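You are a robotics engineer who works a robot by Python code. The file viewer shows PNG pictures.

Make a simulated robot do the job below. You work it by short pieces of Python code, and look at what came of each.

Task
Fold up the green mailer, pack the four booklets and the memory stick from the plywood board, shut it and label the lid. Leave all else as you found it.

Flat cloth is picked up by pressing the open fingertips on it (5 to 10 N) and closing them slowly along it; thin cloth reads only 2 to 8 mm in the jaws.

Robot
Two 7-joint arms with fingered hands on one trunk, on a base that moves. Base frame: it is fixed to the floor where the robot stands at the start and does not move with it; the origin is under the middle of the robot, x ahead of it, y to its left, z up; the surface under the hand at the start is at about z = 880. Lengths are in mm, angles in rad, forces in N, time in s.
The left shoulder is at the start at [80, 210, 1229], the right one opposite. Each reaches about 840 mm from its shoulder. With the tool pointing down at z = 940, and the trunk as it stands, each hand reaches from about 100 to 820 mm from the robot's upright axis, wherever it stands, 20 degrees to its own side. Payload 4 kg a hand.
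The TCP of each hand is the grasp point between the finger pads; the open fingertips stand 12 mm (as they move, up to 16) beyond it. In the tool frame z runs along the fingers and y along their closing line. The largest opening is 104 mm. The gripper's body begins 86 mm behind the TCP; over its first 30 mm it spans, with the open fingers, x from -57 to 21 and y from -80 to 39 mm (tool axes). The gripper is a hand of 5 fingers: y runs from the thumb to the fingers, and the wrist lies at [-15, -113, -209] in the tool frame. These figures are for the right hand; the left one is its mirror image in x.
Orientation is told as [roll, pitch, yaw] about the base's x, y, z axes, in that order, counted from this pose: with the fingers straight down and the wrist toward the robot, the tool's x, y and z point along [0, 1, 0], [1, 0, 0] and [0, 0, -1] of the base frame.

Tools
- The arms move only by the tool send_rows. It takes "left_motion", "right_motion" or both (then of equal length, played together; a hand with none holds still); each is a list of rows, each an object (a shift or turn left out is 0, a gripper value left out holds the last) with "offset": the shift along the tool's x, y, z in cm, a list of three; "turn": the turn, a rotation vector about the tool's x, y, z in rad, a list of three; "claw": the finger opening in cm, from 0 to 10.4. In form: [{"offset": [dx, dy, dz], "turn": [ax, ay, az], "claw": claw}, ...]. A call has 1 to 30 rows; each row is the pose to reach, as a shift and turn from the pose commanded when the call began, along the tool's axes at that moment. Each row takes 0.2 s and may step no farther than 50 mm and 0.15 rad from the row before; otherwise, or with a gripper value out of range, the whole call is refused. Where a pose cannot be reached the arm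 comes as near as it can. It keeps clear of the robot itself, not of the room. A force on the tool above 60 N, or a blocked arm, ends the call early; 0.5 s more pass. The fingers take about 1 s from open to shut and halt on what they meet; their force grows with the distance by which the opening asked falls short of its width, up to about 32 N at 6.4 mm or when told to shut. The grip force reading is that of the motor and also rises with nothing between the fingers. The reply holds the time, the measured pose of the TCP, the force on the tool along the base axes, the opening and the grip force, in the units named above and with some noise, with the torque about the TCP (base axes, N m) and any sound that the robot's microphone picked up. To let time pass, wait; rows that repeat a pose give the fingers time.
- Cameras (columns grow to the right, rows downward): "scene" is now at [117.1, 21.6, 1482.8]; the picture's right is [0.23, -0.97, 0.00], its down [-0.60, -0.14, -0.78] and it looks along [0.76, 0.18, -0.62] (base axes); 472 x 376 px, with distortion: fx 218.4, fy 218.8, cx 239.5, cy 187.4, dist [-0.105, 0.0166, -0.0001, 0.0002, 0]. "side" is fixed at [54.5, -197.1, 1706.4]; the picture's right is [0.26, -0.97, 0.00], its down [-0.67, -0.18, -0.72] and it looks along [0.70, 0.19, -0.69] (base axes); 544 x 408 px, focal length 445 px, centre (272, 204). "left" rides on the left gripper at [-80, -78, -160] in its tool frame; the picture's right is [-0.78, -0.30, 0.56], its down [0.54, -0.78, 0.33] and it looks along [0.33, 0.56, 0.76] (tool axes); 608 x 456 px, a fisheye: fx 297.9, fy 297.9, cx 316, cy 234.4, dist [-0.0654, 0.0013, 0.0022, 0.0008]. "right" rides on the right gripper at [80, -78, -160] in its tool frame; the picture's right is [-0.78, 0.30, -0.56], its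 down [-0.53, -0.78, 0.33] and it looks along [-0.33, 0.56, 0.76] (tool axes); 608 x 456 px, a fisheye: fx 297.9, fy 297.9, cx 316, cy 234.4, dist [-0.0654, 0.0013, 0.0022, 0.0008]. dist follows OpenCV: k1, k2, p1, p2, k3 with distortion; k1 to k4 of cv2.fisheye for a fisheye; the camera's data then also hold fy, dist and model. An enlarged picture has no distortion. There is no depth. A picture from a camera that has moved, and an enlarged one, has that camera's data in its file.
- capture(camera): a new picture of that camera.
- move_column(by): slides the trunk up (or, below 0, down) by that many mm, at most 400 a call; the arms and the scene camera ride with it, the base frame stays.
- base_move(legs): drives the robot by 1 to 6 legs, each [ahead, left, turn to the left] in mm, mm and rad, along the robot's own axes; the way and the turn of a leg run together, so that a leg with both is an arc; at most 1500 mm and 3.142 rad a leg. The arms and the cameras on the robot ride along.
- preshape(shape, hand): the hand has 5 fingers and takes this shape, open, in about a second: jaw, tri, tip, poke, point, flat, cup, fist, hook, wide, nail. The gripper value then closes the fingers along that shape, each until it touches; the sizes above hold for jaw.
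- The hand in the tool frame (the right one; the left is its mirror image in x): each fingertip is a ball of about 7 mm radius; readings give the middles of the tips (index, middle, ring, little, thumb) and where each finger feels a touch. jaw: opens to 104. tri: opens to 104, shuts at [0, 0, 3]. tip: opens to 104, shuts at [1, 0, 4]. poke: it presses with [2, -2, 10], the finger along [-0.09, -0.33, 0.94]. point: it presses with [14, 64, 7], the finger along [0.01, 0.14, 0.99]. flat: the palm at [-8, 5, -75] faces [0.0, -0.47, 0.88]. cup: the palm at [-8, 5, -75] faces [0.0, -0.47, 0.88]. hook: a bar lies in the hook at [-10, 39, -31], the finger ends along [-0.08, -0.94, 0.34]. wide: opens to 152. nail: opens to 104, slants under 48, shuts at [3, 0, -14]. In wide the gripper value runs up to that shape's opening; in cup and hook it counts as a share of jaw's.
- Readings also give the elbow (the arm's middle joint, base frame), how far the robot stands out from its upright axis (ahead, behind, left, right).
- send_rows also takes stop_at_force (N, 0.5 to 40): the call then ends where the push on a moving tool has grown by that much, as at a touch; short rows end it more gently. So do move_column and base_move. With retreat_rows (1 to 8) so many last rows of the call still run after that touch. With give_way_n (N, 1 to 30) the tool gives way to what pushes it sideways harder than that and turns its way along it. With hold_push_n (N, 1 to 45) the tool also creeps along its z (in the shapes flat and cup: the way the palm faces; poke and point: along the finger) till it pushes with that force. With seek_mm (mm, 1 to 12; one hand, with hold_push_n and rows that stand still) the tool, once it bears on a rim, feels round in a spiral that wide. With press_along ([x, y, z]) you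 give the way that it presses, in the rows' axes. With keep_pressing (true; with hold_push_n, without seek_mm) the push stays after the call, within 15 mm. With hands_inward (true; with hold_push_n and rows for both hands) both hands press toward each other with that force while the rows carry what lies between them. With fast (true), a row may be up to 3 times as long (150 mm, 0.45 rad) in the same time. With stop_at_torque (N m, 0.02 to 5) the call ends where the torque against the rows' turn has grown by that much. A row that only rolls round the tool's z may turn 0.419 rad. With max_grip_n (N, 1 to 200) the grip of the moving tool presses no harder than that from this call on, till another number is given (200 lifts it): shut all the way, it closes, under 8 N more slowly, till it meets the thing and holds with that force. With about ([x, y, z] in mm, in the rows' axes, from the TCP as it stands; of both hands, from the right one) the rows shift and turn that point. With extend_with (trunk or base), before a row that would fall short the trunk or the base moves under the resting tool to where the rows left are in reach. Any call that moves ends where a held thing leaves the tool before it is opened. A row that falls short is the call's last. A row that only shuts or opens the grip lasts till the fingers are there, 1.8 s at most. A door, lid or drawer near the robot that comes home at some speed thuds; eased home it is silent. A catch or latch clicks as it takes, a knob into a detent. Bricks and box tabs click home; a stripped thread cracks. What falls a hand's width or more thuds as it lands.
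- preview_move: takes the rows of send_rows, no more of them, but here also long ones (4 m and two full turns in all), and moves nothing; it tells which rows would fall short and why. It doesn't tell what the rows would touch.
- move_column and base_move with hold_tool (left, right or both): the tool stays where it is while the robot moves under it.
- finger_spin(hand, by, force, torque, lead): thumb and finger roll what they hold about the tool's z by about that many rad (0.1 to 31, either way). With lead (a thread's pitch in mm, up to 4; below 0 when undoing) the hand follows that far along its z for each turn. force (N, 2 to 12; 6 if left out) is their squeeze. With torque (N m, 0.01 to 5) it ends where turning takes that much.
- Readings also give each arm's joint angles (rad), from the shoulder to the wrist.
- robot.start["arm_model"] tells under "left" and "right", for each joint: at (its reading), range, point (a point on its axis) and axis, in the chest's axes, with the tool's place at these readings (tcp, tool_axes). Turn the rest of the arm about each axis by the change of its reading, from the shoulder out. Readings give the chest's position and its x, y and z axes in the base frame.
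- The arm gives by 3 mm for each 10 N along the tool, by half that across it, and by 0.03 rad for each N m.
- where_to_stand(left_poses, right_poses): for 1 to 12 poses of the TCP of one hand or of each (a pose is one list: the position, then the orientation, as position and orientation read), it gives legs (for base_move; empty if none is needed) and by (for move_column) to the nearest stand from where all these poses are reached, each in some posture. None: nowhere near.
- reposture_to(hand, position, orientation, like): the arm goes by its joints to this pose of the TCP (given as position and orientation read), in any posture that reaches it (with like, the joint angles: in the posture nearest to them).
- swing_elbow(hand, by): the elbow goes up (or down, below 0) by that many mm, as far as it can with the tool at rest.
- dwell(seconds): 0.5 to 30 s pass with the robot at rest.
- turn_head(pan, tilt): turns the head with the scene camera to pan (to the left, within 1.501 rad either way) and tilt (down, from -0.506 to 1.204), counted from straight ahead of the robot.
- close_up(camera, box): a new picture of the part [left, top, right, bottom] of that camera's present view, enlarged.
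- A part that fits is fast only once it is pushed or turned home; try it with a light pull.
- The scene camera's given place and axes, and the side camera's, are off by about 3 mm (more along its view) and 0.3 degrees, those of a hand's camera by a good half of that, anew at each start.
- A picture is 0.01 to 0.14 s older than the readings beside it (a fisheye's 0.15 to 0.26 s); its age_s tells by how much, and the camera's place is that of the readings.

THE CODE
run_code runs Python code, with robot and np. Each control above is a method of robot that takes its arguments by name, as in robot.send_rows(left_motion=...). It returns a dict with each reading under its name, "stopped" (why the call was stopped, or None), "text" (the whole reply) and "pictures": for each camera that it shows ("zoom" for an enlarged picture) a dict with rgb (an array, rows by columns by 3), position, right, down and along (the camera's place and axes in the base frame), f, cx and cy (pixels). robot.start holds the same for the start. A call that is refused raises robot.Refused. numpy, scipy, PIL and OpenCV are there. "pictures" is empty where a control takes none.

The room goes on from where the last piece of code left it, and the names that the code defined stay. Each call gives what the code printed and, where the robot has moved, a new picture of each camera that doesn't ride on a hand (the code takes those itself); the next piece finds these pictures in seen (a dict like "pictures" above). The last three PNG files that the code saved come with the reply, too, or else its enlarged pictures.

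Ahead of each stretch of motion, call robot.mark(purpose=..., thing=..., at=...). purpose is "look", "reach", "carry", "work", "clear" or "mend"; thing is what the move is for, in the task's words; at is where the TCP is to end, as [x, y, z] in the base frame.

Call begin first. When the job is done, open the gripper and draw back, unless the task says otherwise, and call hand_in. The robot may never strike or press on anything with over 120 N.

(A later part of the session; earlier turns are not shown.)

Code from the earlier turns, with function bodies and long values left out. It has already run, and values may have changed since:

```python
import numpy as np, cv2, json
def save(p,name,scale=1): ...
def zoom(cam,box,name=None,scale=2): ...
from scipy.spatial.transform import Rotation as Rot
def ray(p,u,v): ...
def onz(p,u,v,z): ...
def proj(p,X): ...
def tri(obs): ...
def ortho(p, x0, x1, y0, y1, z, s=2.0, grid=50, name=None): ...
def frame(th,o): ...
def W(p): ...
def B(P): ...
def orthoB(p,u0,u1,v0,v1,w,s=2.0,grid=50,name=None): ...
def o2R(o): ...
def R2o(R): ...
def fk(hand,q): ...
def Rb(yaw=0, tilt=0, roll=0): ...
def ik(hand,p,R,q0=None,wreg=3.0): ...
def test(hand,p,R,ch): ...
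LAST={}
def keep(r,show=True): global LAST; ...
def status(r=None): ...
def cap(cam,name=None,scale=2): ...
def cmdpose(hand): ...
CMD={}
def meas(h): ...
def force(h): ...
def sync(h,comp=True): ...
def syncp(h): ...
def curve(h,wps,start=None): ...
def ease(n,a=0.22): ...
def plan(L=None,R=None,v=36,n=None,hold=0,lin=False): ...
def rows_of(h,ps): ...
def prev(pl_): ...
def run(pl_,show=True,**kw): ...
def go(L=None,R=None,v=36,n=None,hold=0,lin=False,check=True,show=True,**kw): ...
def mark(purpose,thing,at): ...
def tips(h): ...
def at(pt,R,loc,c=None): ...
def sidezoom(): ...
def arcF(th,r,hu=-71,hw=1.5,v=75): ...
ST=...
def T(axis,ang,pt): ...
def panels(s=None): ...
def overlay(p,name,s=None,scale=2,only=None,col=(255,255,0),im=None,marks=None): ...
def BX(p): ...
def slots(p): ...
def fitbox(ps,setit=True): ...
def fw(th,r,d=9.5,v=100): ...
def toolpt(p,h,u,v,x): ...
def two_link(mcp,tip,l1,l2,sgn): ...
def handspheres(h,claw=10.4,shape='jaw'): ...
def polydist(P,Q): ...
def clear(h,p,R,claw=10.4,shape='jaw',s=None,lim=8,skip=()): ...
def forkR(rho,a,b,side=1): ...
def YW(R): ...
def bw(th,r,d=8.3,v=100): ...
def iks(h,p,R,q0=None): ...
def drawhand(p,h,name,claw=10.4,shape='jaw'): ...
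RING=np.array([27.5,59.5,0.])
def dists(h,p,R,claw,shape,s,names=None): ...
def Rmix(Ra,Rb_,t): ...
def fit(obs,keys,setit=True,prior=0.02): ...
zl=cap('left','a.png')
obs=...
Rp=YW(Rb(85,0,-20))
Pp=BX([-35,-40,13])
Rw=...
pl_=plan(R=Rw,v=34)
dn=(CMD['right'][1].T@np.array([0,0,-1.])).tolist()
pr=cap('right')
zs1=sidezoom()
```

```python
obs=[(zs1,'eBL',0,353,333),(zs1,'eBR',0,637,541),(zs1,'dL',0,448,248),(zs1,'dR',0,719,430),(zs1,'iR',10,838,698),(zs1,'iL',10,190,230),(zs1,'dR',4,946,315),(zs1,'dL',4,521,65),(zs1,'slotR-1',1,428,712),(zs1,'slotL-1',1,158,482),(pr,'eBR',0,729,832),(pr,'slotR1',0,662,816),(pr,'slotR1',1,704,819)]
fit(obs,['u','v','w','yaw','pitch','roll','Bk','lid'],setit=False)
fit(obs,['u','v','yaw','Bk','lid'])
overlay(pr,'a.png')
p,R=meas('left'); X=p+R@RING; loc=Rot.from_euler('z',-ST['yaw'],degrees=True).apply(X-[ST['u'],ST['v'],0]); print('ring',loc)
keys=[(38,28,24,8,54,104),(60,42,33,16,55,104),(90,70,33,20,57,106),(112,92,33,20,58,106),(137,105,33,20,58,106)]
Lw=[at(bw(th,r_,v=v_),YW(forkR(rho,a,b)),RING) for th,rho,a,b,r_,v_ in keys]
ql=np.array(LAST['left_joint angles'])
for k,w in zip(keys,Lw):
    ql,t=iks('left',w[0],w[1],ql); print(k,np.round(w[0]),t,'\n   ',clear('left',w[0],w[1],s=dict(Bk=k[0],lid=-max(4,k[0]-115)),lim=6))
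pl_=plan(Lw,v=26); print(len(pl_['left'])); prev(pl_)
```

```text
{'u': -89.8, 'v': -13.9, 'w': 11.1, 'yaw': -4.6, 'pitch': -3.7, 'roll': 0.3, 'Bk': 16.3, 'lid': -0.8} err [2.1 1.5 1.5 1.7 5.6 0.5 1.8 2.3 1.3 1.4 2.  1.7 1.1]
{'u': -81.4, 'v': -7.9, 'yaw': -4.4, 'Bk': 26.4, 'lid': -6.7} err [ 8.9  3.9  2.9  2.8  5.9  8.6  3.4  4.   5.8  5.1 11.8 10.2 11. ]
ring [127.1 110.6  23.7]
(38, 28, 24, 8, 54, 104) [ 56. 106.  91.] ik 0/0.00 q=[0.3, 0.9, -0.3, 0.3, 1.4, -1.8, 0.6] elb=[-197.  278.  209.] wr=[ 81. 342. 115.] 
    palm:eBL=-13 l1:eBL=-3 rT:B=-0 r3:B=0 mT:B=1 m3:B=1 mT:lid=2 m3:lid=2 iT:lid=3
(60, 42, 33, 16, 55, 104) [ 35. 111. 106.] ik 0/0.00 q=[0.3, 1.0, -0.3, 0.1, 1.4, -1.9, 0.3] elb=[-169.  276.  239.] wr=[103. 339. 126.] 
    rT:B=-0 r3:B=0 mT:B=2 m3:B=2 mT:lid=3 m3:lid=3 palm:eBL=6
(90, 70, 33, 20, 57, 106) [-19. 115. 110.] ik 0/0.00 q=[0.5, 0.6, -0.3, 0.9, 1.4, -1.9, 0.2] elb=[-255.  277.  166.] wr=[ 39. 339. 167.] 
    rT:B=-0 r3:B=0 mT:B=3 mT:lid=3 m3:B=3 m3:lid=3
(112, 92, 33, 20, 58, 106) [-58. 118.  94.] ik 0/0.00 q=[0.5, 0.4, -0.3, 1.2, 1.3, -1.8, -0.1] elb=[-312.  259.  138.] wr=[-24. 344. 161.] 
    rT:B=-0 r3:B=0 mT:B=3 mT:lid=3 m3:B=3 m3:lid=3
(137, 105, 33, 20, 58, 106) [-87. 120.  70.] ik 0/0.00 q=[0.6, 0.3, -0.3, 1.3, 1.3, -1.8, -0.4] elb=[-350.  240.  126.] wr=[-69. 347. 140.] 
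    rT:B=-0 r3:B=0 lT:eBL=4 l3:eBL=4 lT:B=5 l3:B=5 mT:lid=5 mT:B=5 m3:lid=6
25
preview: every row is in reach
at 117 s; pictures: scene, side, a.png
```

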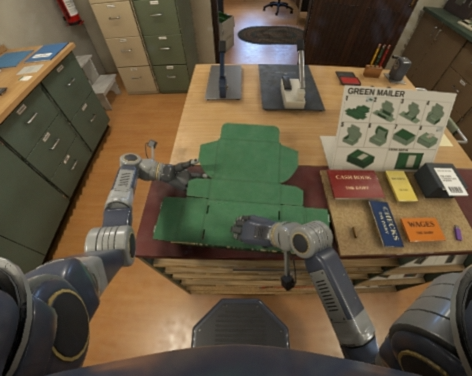

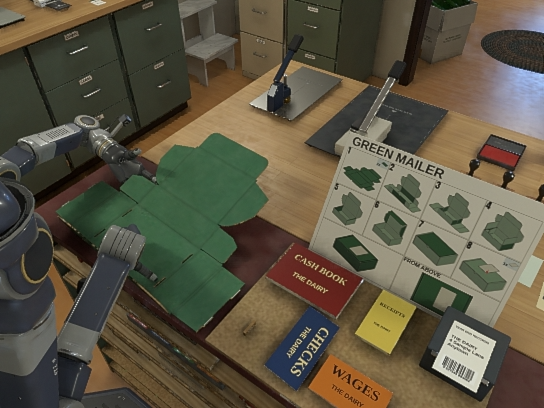

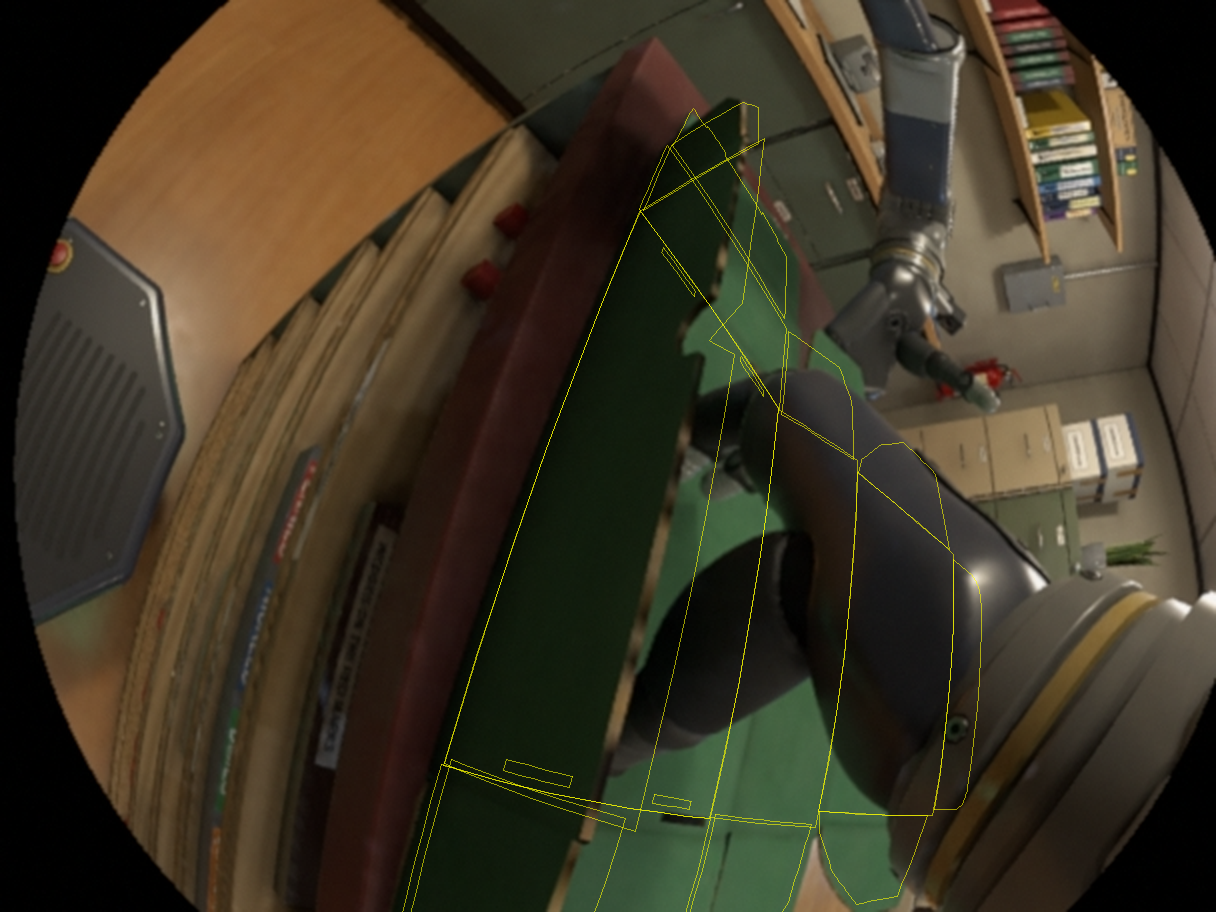

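```python
dn=(CMD['right'][1].T@np.array([0,0,-1.])).tolist()
r=go(R=[(CMD['right'][0],None)],n=2,hold=2,hold_push_n=34,keep_pressing=True,press_along=dn,check=False); print(tips('right'),tips('left'))
pr=cap('right'); zs1=sidezoom(); overlay(pr,'a.png'); overlay(zs1,'b.png')
zoom('side',[100,230,160,275],'c.png')
```

```text
t=120.8 stopped=None
 L p=[ 72.6 112.4  82.5] rpy=[-155.6   69.   -68.8] F=[2.4 0.2 0.9] w=101.0 g=0.0 q=[0.39, 0.74, -0.27, 0.55, 1.4, -1.69, 1.06] elb=[-224.  281.  185.]
 R p=[-128.3  -48.2   12.5] rpy=[-20.6  -1.2  79.8] F=[-4.9 -3.8 31.9] w=91.5 g=0.1 q=[-0.55, -0.26, 0.18, 2.01, 0.46, -1.14, -1.18] elb=[-476. -265.  136.]
  * left_mean force: [2.61, -0.76, 0.67]
  * left_touch: [[-4.2, 46.7, 6.0], [12.1, 70.8, -44.2], [28.5, 54.9, 1.6], [49.4, 18.1, -69.8], None]
  * right_mean force: [-6.4, -2.38, 30.33]
  * right_still pressing with: 34
  * right_touch: [[8.8, 64.5, 6.5], None, None, None, [1.6, -66.4, 7.2]]
  * right joints allow a turn about the tool's z of: [1.222, -1.222]
[[-121.8   10.2    9.7]
 [-105.8    7.9   13.1]
 [ -92.6    5.    22.3]
 [ -85.3    1.2   46.8]
 [-138.6 -107.8   10.7]] [[ 84.6  90.9  36.1]
 [ 69.5  88.8  26.8]
 [ 53.3  92.8  22.9]
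 [ 38.7 112.5  16.8]
 [ 64.7 130.7 138.5]]
at 125 s; pictures: scene, side, a.png, b.png, c.png
```

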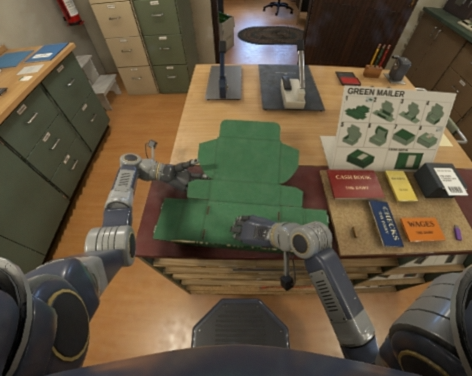

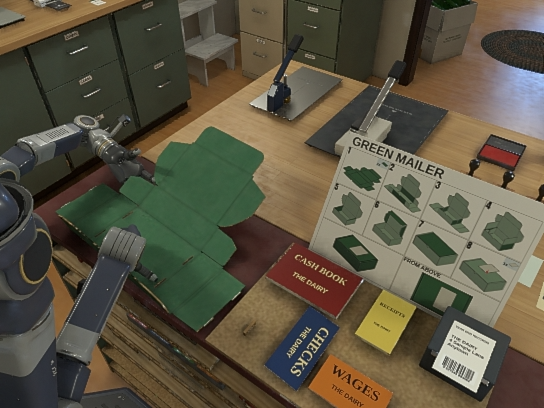

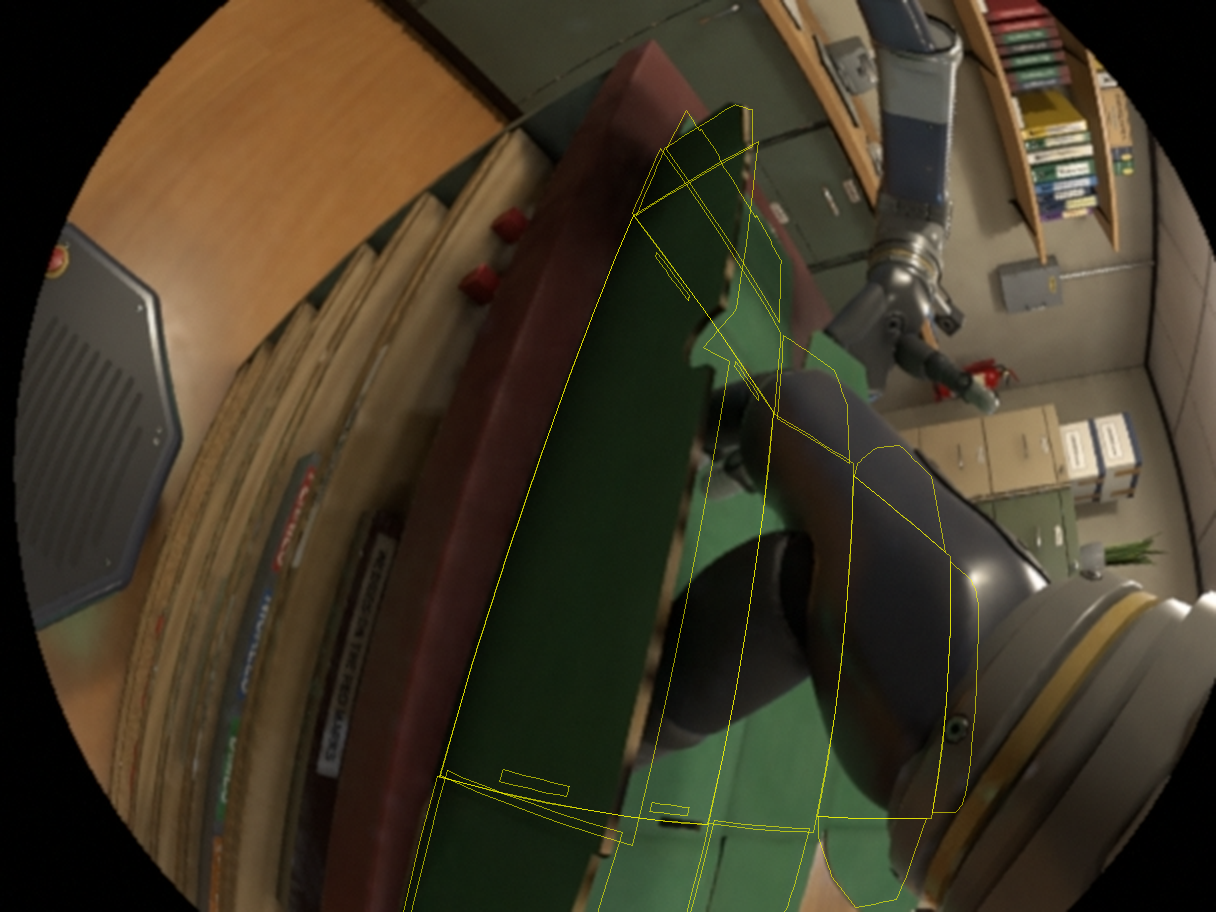

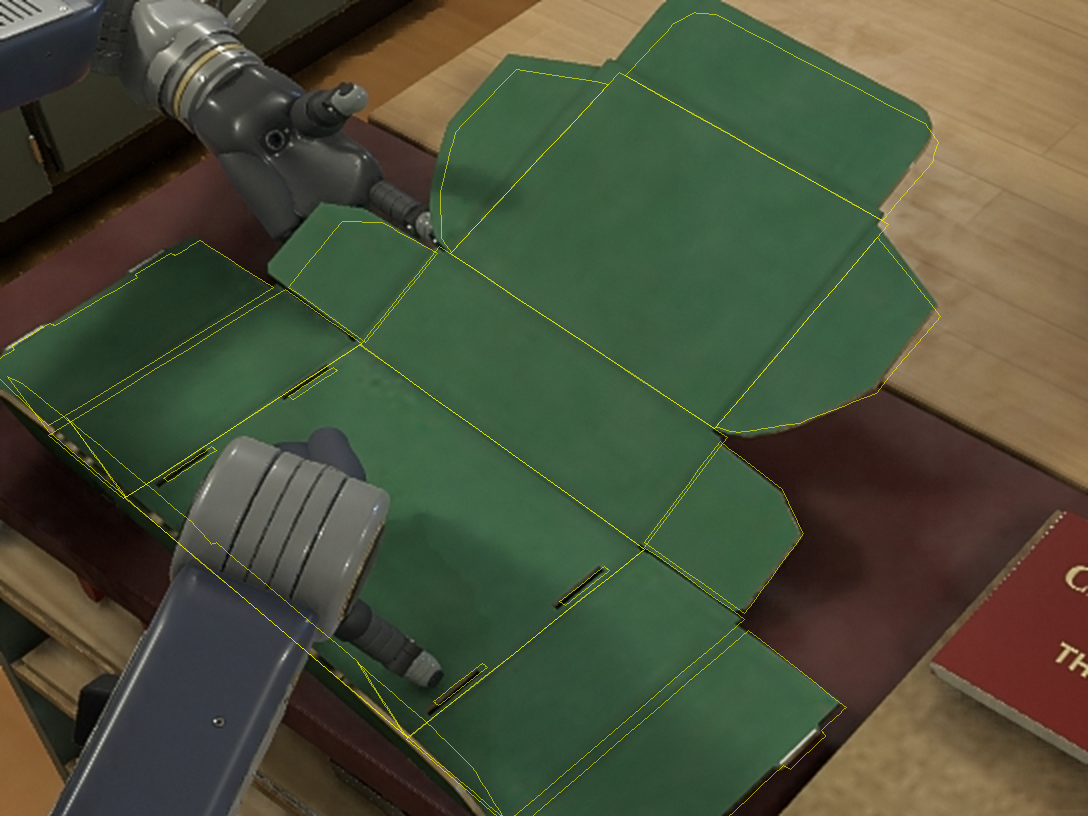

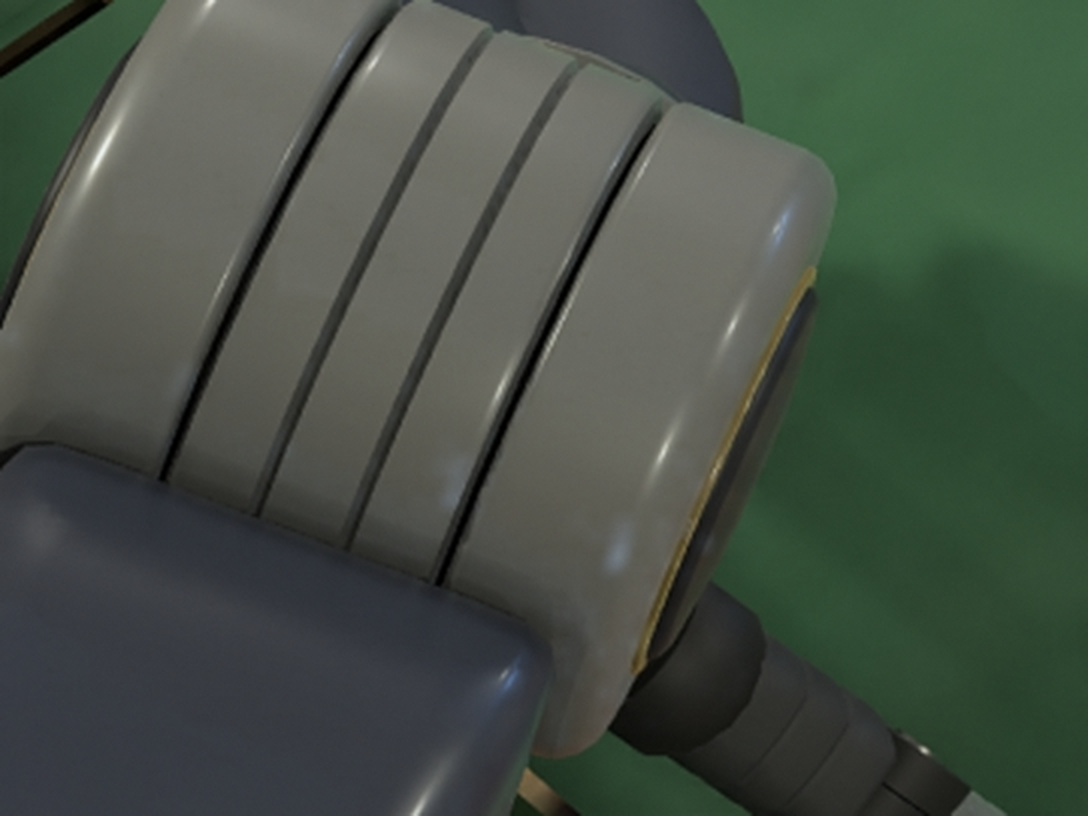

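```python
ST.update(u=-85,v=-9,yaw=-4.4)
Lw=[at(bw(th,r_,v=v_),YW(forkR(rho,a,b)),RING) for th,rho,a,b,r_,v_ in keys[:3]+[(108,88,33,20,58,106)]]
mark('work','green mailer back wall',Lw[-1][0])
r=go(Lw,v=28,hold=2); print(tips('left'))
ST.update(Bk=104,lid=0)
pr=cap('right'); zs1=zoom('side',[40,90,300,310]); overlay(pr,'a.png'); overlay(zs1,'b.png'); overlay(cap('left'),'c.png')
```

```text
preview: every row is in reach
t=131.3 stopped=None
 L p=[-54.6 114.9 101. ] rpy=[-73.6  11.8 -35.6] F=[ 3.6 -1.6  1.8] w=100.9 g=0.1 q=[0.55, 0.43, -0.32, 1.19, 1.34, -1.83, -0.07] elb=[-307.  266.  138.]
 R p=[-128.2  -45.7   12.2] rpy=[-20.7  -1.8  79.7] F=[-2.7 -1.6 33.1] w=93.3 g=0.0 q=[-0.55, -0.26, 0.18, 2.0, 0.47, -1.12, -1.18] elb=[-480. -262.  137.]
  * left_mean force: [3.8, -2.1, 0.74]
  * left_touch: [[-3.4, 46.6, 8.1], None, [29.4, 55.8, 3.4], None, None]
  * right_mean force: [-3.84, -1.58, 33.17]
  * right_still pressing with: 34
  * right_touch: [[10.2, 62.7, 8.0], None, None, None, [2.4, -67.8, 6.9]]
  * left joints allow a turn about the tool's z of: [0.873, -2.269]
[[ -16.1   79.7   94.7]
 [ -10.3   81.8   77.4]
 [  -7.2   89.9   63. ]
 [   4.2  111.4   54.9]
 [-102.8  147.5  112.7]]
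at 134 s; pictures: scene, side, a.png, b.png, c.png
```

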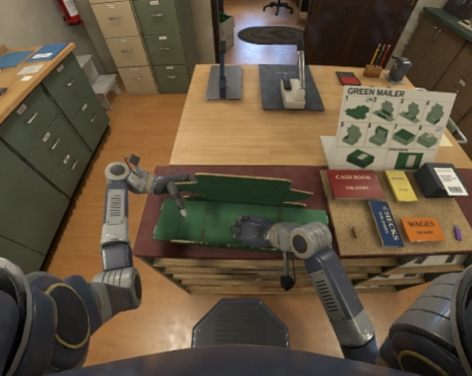

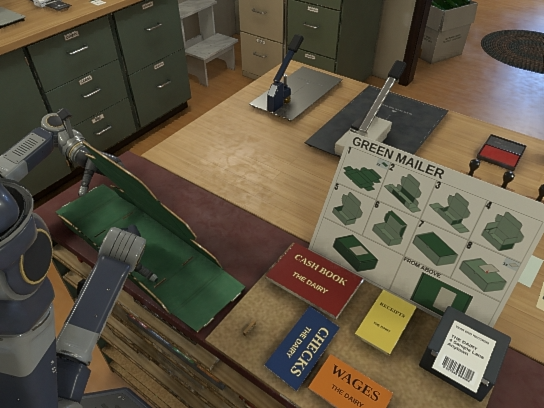

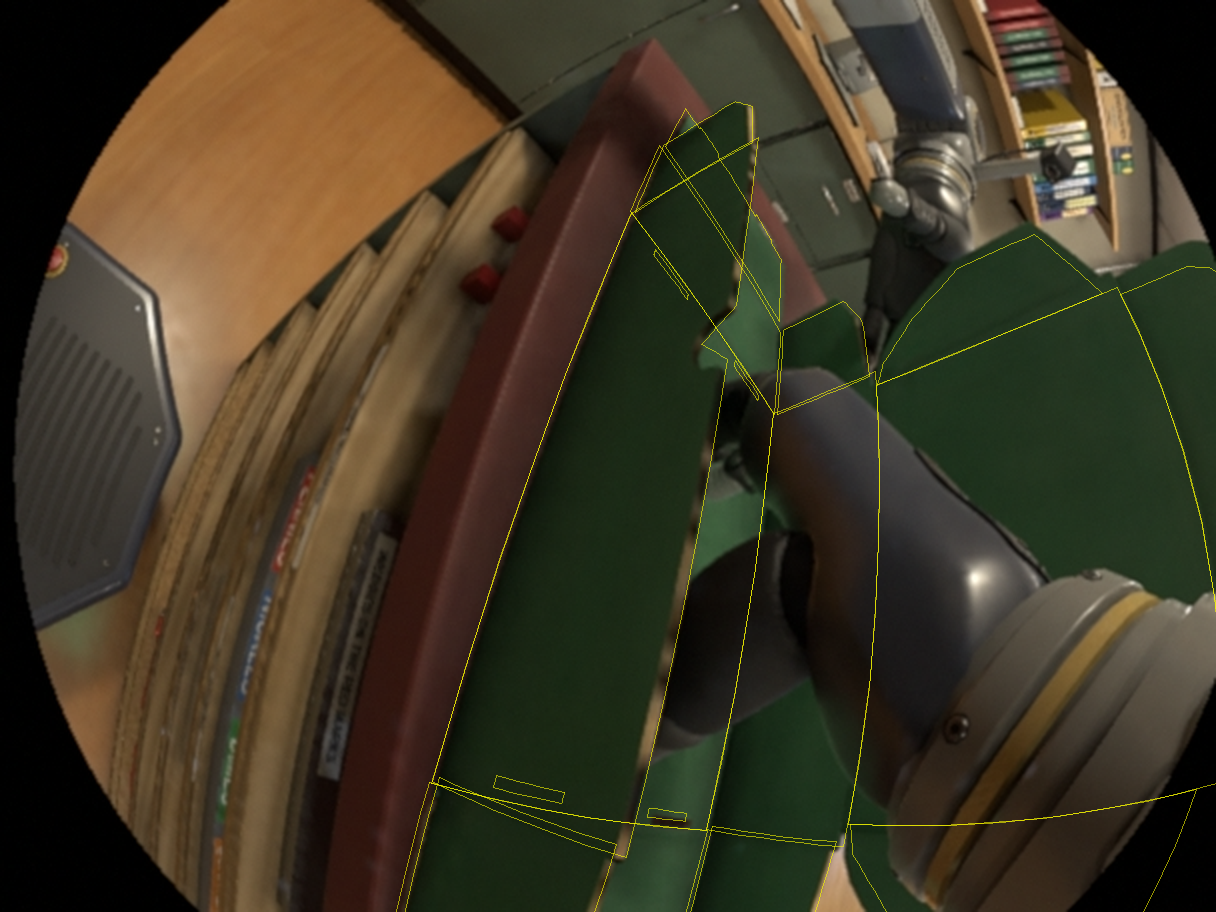

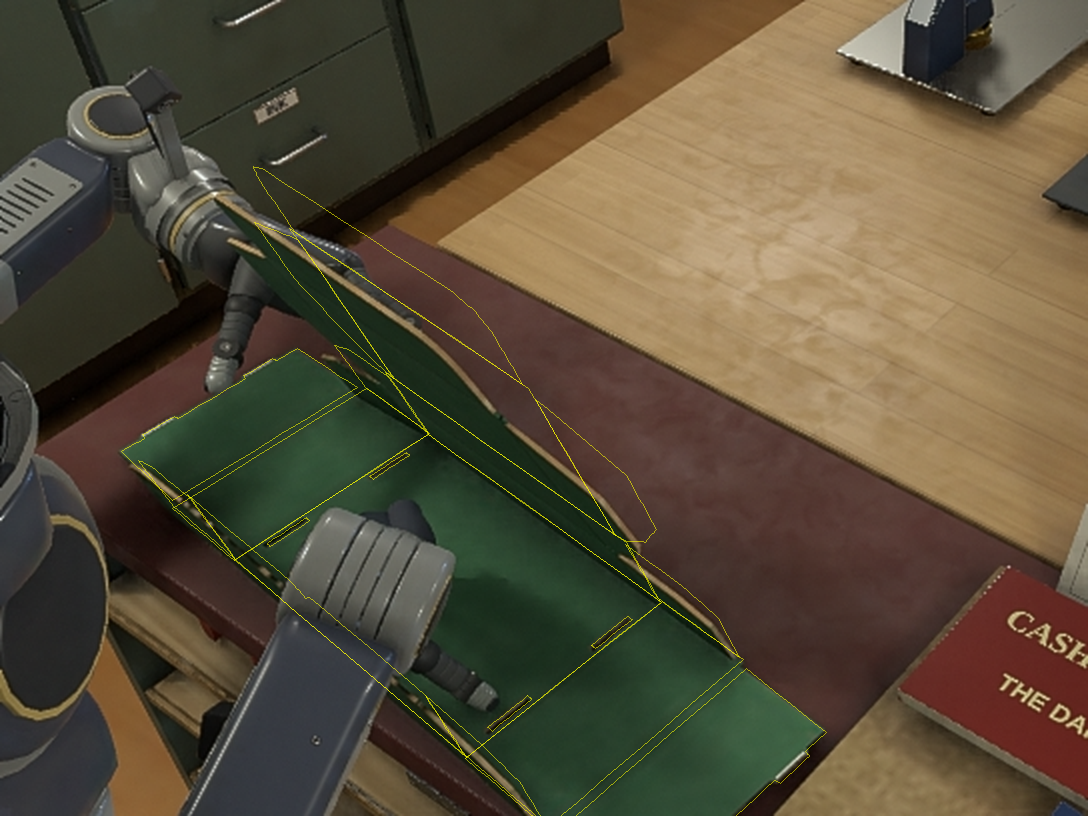

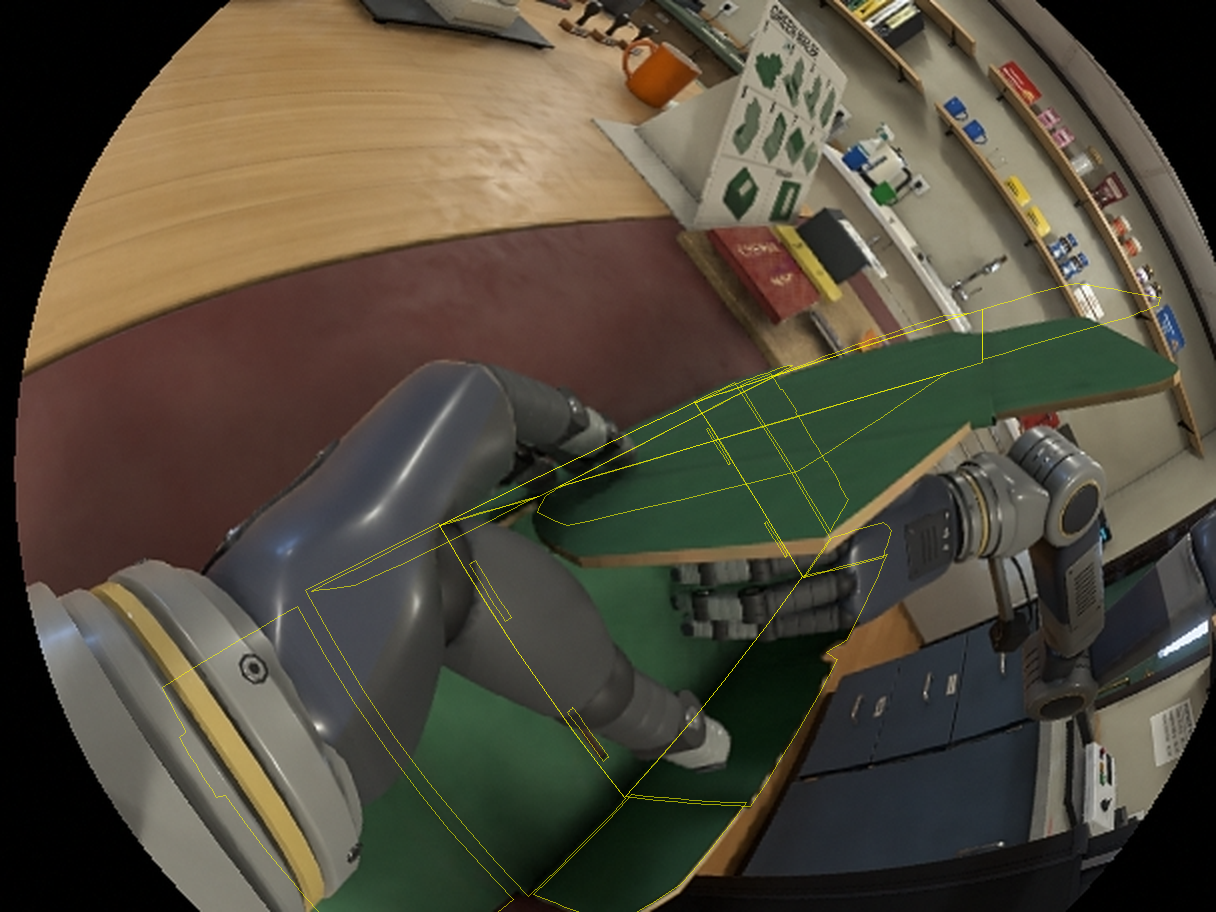

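```python
Lw=[at(bw(th,r_,v=v_),YW(forkR(rho,a,b)),RING) for th,rho,a,b,r_,v_ in [(122,97,33,20,58,106),(138,105,33,20,58,106)]]
mark('work','green mailer back wall',Lw[-1][0])
r=go(Lw,n=8,hold=2,stop_at_force=7); print(tips('left'))
ST.update(Bk=132,lid=-15)
pr=cap('right'); zs1=zoom('side',[40,90,300,310]); overlay(zs1,'b.png'); overlay(cap('left'),'c.png')
```

```text
preview: every row is in reach
t=138.2 stopped=None
 L p=[-90.4 117.6  73.8] rpy=[-64.7  -2.9 -34.9] F=[4.7 0.9 3.7] w=101.4 g=0.1 q=[0.64, 0.24, -0.29, 1.33, 1.31, -1.82, -0.41] elb=[-355.  239.  124.]
 R p=[-128.5  -45.7   12.3] rpy=[-20.7  -1.9  79.7] F=[-2.3 -3.2 33.1] w=92.7 g=0.0 q=[-0.55, -0.26, 0.18, 2.0, 0.48, -1.12, -1.18] elb=[-480. -266.  136.]
  * left_mean force: [5.38, -1.15, 2.65]
  * left_touch: [None, None, [28.5, 58.7, 1.9], None, None]
  * right_mean force: [-3.51, -1.41, 33.2]
  * right_still pressing with: 34
  * right_touch: [[9.4, 62.1, 8.4], None, None, None, [1.8, -67.8, 7.3]]
  * left joints allow a turn about the tool's z of: [1.047, -2.967]
[[ -45.4   79.7   81.4]
 [ -41.2   84.2   65. ]
 [ -31.9   91.1   53. ]
 [ -20.6  113.3   47.1]
 [-139.8  150.4   70.1]]
at 141 s; pictures: scene, side, b.png, c.png
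```

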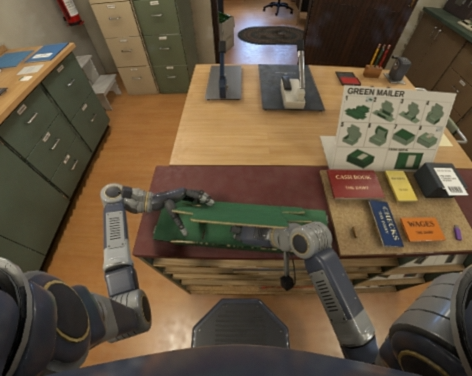

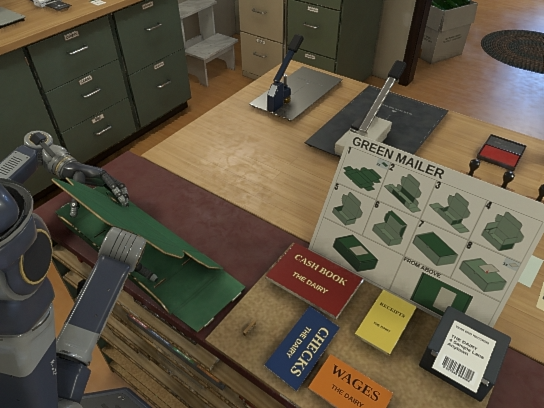

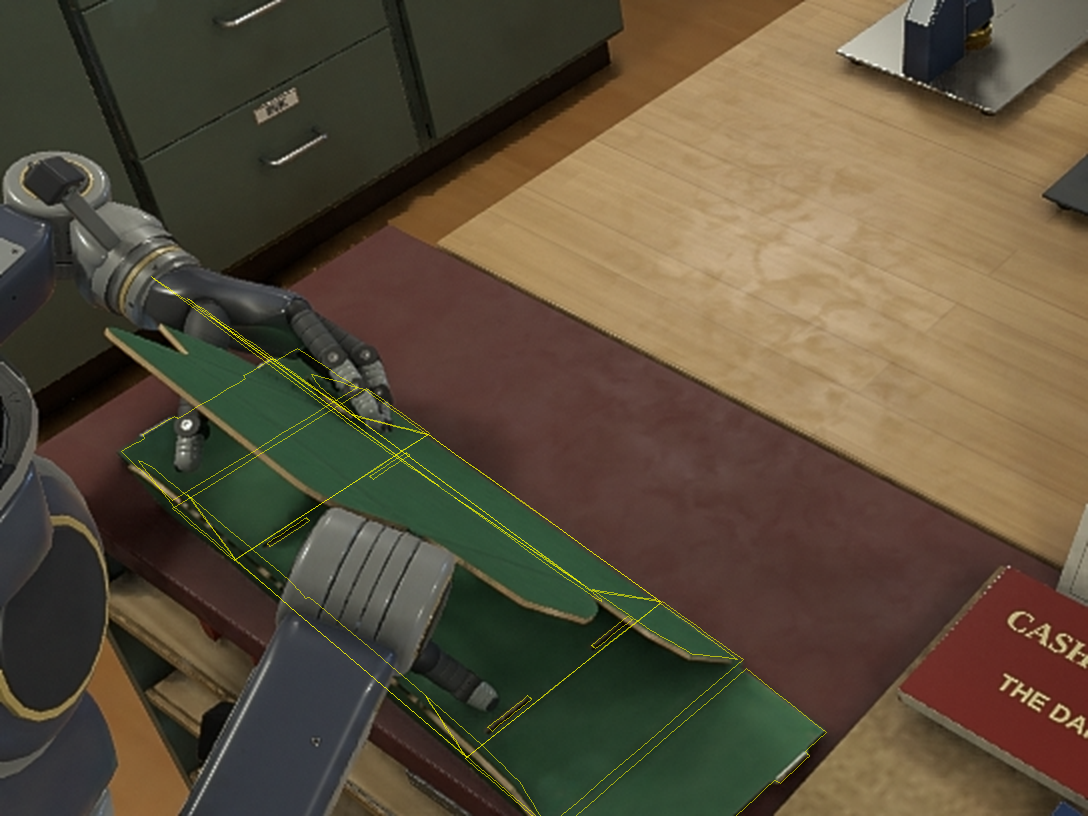

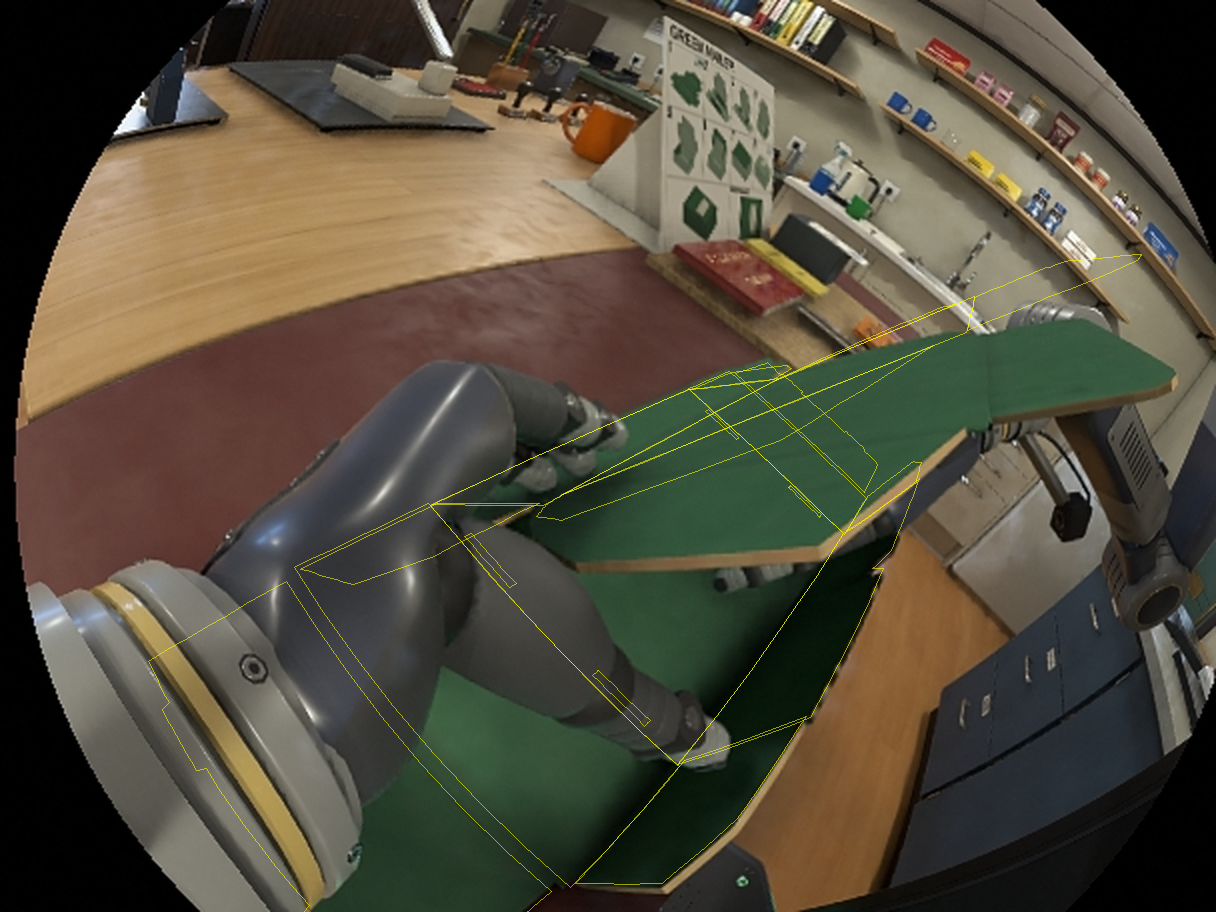

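```python
Lw=[at(bw(th,r_,d,v_),YW(forkR(rho,a,b)),RING) for th,rho,a,b,r_,d,v_ in [(115,93,31,20,57,8.3,110),(92,78,28,21,52,8.3,130),(72,68,24,22,42,11,168)]]
for w,th in zip(Lw,(115,92,78)): print(np.round(w[0]),clear('left',w[0],w[1],s=dict(Bk=th,lid=0)))
mark('clear','green mailer back wall',Lw[-1][0])
r=go(Lw,v=22,hold=1); print(tips('left'))
ST.update(Bk=80,lid=0)
pr=cap('right'); zs1=zoom('side',[40,90,300,310]); overlay(zs1,'b.png'); pl=cap('left'); overlay(pl,'c.png')
```

```text
[-66. 119.  90.] rT:B=0 r3:B=0 mT:B=3 m3:B=3 mT:lid=3 m3:lid=4 rT:eBL=4 r3:eBL=4 lT:eBL=5
[-32. 134. 100.] rT:eBL=0 r3:eBL=0 mT:eBL=1 mT:B=1 m3:eBL=1 m3:B=1 rT:B=4 r3:B=4 iT:dL=5
[ -6. 166.  90.] rT:eBL=7 r3:eBL=7 mT:eBL=7 m3:eBL=8
preview: every row is in reach
t=145.4 stopped=None
 L p=[ -7.5 162.4  90.6] rpy=[-79.1  28.5 -29.9] F=[ 0.6 -0.4 -0.6] w=101.4 g=0.1 q=[0.56, 0.62, -0.29, 0.91, 1.27, -1.84, 0.12] elb=[-262.  291.  166.]
 R p=[-128.6  -45.8   12.2] rpy=[-20.7  -1.8  79.8] F=[-3.4 -2.6 32.2] w=92.2 g=0.1 q=[-0.55, -0.26, 0.18, 2.0, 0.48, -1.12, -1.18] elb=[-479. -263.  136.]
  * right_still pressing with: 34
  * right_touch: [[9.8, 62.0, 7.9], None, None, None, [1.7, -67.0, 6.8]]
  * left joints allow a turn about the tool's z of: [0.873, -1.571]
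[[ 37.7 131.6  67.6]
 [ 31.4 137.4  52.3]
 [ 28.9 146.1  36.9]
 [ 35.1 170.   29.6]
 [-53.7 187.2 118.7]]
at 148 s; pictures: scene, side, b.png, c.png
```

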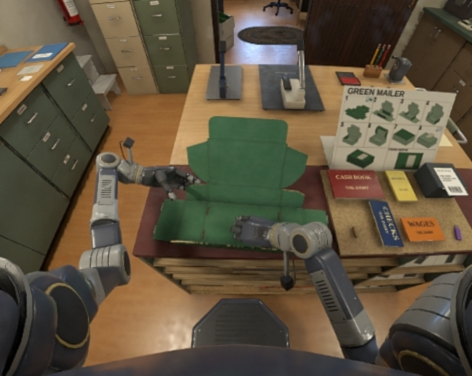

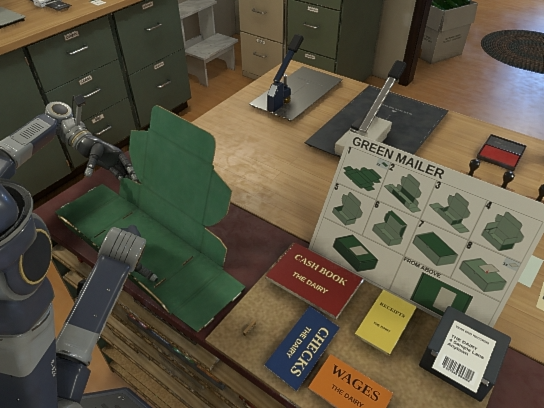

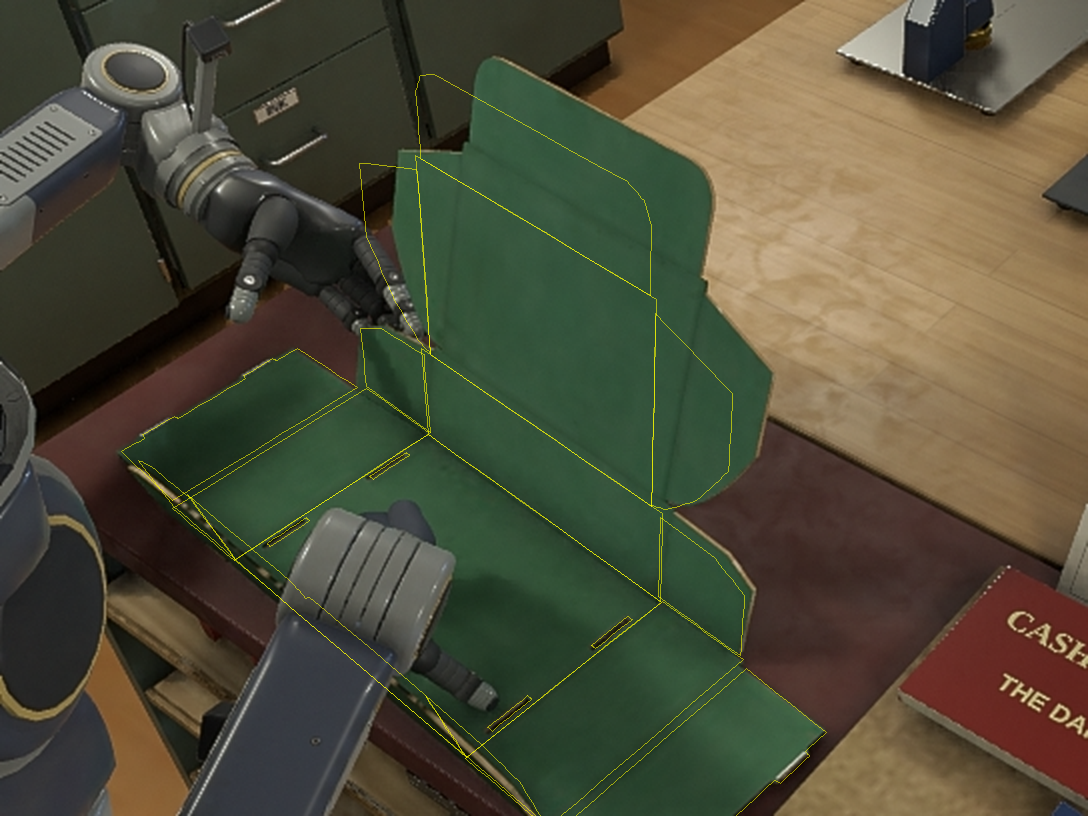

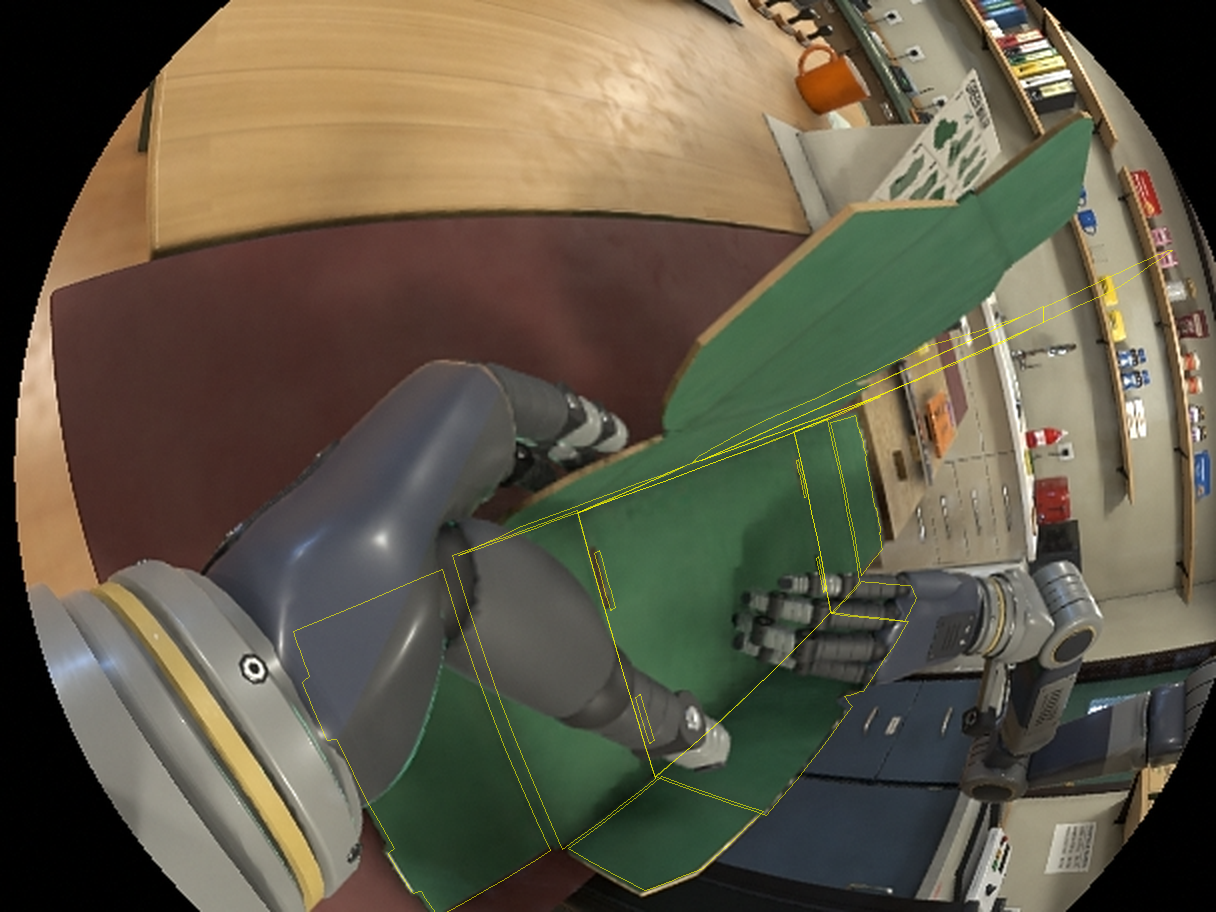

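```python
obs=[(zs1,'dL',4,400,150),(zs1,'dR',4,772,373),(zs1,'lid',2,708,281),(zs1,'lid',3,464,143),(zs1,'eBR',2,754,592),(zs1,'eBR',1,741,654),(zs1,'eBL',2,359,330),(pl,'dL',4,855,204),(pl,'dL',0,668,432),(pl,'lid',3,975,190),(zs1,'iL',1,122,452),(zs1,'iL',10,297,349),(zs1,'iR',10,824,731),(pl,'eFL',2,645,893),(pl,'F',5,762,817)]
fit(obs,['u','v','yaw','Bk','lid','eBL','F'])
def touchpose(h,name,s,pt,n,R,claw,loc,shape='jaw'):
    # hand pose whose nearest part just touches the panel, sliding along the normal n from the point pt
    p0=np.array(pt)-R@np.array(loc); Q=panels(s)[name]; N,P,Rr=handspheres(h,claw,shape)
    for d in np.arange(70,-10,-1.0):
        if (polydist(p0+n*d+P@R.T,Q)-Rr-1.5).min()<=0: break
    return p0+n*d
def earpt(name,s,r,hgt):
    Q=panels(s)[name]; e1=(Q[1]-Q[0])/np.linalg.norm(Q[1]-Q[0]); e2=(Q[4]-Q[0])/np.linalg.norm(Q[4]-Q[0])
    n=np.cross(e1,e2)*{'eBL':1,'eFL':-1,'eBR':-1,'eFR':1}[name]
    return Q[0]+e1*r+e2*(hgt-3),n
Lw=[]; ql=np.array(LAST['left_joint angles'])
for ph,rho,a,b,c,r_ in [(25,70,22,28,7.5,48),(55,72,10,38,3.5,50),(90,75,-3,48,0.3,50),(115,78,-10,54,0.3,50),(136,80,-14,56,0.3,50)]:
    s=dict(eBL=ph,Bk=ST['Bk']+[6,6,3,0,-2][len(Lw)]); R=YW(forkR(rho,a,b)); pt,n=earpt('eBL',s,r_,42)
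    p=touchpose('left','eBL',s,pt,n,R,c,[11,c*5+7,4]); Lw.append((p,R,c)); ql,t=iks('left',p,R,ql)
    print(ph,np.round(p),np.round(n,2).tolist(),t,'\n   ',clear('left',p,R,c,s=s))
```

```text
{'u': -84.6, 'v': -7.3, 'yaw': -4.5, 'Bk': 67.4, 'lid': 3.3, 'eBL': 11.4, 'F': 80.1} err [  2.9   1.3 179.4 141.    3.4   1.2   2.4   3.1   7.3 153.9   2.    1.8   0.2   1.1   1.1]
25 [-21. 168.  77.] [0.9, 0.35, -0.26] ik 0/0.00 q=[0.6, 0.6, -0.3, 1.0, 1.2, -1.8, 0.1] elb=[-281.  290.  158.] wr=[  4. 382. 178.] 
    iT:eBL=-1 i3:eBL=-0 mT:eBL=2 m3:eBL=2 rT:eBL=7 r3:eBL=8
55 [-30. 149.  71.] [0.61, 0.77, -0.16] ik 0/0.00 q=[0.6, 0.4, -0.3, 1.4, 1.0, -1.7, 0.2] elb=[-327.  262.  135.] wr=[-47. 338. 215.] 
    iT:eBL=-0 i3:eBL=-0 mT:eBL=8
90 [-34. 122.  70.] [0.08, 1.0, 0.0] ik 0/0.00 q=[0.6, 0.2, -0.4, 1.8, 0.7, -1.5, 0.2] elb=[-378.  225.  122.] wr=[-106.  275.  238.] 
    iT:eBL=-1 i3:eBL=-0 t2:eBL=3 tT:eBL=3
115 [-37.  97.  71.] [-0.32, 0.93, 0.16] ik 0/0.00 q=[0.5, 0.0, -0.4, 1.9, 0.5, -1.3, 0.2] elb=[-417.  201.  121.] wr=[-143.  227.  241.] 
    iT:eBL=-1 i3:eBL=-0 i2:eBL=3
136 [-31.  75.  68.] [-0.6, 0.74, 0.3] ik 0/0.00 q=[0.5, -0.1, -0.5, 1.9, 0.4, -1.1, 0.2] elb=[-437.  192.  123.] wr=[-156.  196.  231.] 
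    iT:eBL=-0 i3:eBL=0 i2:eBL=2 m2:eBL=8 mT:eBL=8 m3:eBL=8
at 148 s; pictures: none, as the robot has not moved
```

```python
obs[2]=(zs1,'lid',1,708,281); obs[3]=(zs1,'lid',2,464,143); obs[9]=(pl,'lid',2,975,190)
fit(obs,['u','v','yaw','Bk','lid','eBL','F'])
Lw=[]
for ph,rho,a,b,c,r_ in [(28,70,22,28,7.5,48),(55,72,10,38,3.5,50),(90,75,-3,48,0.5,50),(115,78,-10,54,0.5,50),(137,80,-14,56,0.5,50)]:
    s=dict(eBL=ph,Bk=ST['Bk']+[6,6,3,0,-2][len(Lw)]); R=YW(forkR(rho,a,b)); pt,n=earpt('eBL',s,r_,35)
    p=touchpose('left','eBL',s,pt,n,R,c,[11,c*5+7,4]); Lw.append((p,R,c))
    print(ph,np.round(p),clear('left',p,R,c,s=s))
mark('work','green mailer back left ear',Lw[-1][0])
r=go(Lw,v=26,hold=2); print(tips('left'))
pr=cap('right'); zs1=zoom('side',[40,150,220,285]); overlay(zs1,'b.png',dict(eBL=132)); pl=cap('left'); overlay(pl,'c.png',dict(eBL=132))
```

```text
{'u': -85.1, 'v': -7.4, 'yaw': -4.4, 'Bk': 67.9, 'lid': 2.5, 'eBL': 10.1, 'F': 80.6} err [2.4 1.2 1.7 2.3 3.1 1.3 2.2 3.6 7.2 2.6 1.8 1.5 0.2 0.7 1.3]
28 [-27. 167.  71.] iT:eBL=-1 i3:eBL=-0 mT:eBL=2 m3:eBL=2 lT:sL=7 l3:sL=7 rT:eBL=8
55 [-33. 149.  64.] iT:eBL=-0 i3:eBL=0 mT:eBL=8 m3:eBL=8
90 [-39. 123.  63.] iT:eBL=-1 i3:eBL=-0 t2:eBL=3 tT:eBL=3
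115 [-42.  97.  64.] iT:eBL=-1 i3:eBL=-0 i2:eBL=3
137 [-35.  73.  61.] iT:eBL=-1 i3:eBL=-1 i2:eBL=0 m2:eBL=6 mT:eBL=7 m3:eBL=7
preview: every row is in reach
t=153.2 stopped=None
 L p=[-28.8  87.1  60.2] rpy=[-33.6  -1.7   6.2] F=[ 7.1 21.7 -6.2] w=55.3 g=16.5 q=[0.55, -0.12, -0.53, 1.95, 0.4, -1.1, 0.2] elb=[-446.  184.  122.]
 R p=[-123.9  -45.9   14.8] rpy=[-21.3  -2.1  78.6] F=[ 2.6 -6.7 33.8] w=91.5 g=0.0 q=[-0.55, -0.26, 0.18, 2.02, 0.47, -1.11, -1.17] elb=[-481. -266.  136.]
  * left_mean force: [14.76, 17.48, -6.0]
  * left_touch: [[-1.7, 45.5, 3.9], None, None, None, None]
  * right_mean force: [-1.2, -7.25, 32.67]
  * right_still pressing with: 34
  * right_touch: [[7.6, 55.2, 10.4], None, None, None, [5.7, -65.8, 7.2]]
  * left joints allow a turn about the tool's z of: [3.491, -2.269]
[[ 18.7  90.9  59.3]
 [ 11.7  99.8  50.8]
 [  6.1 113.4  46.7]
 [  6.7 132.8  48.5]
 [-50.3  82.4  58.9]]
at 156 s; pictures: scene, side, b.png, c.png
```

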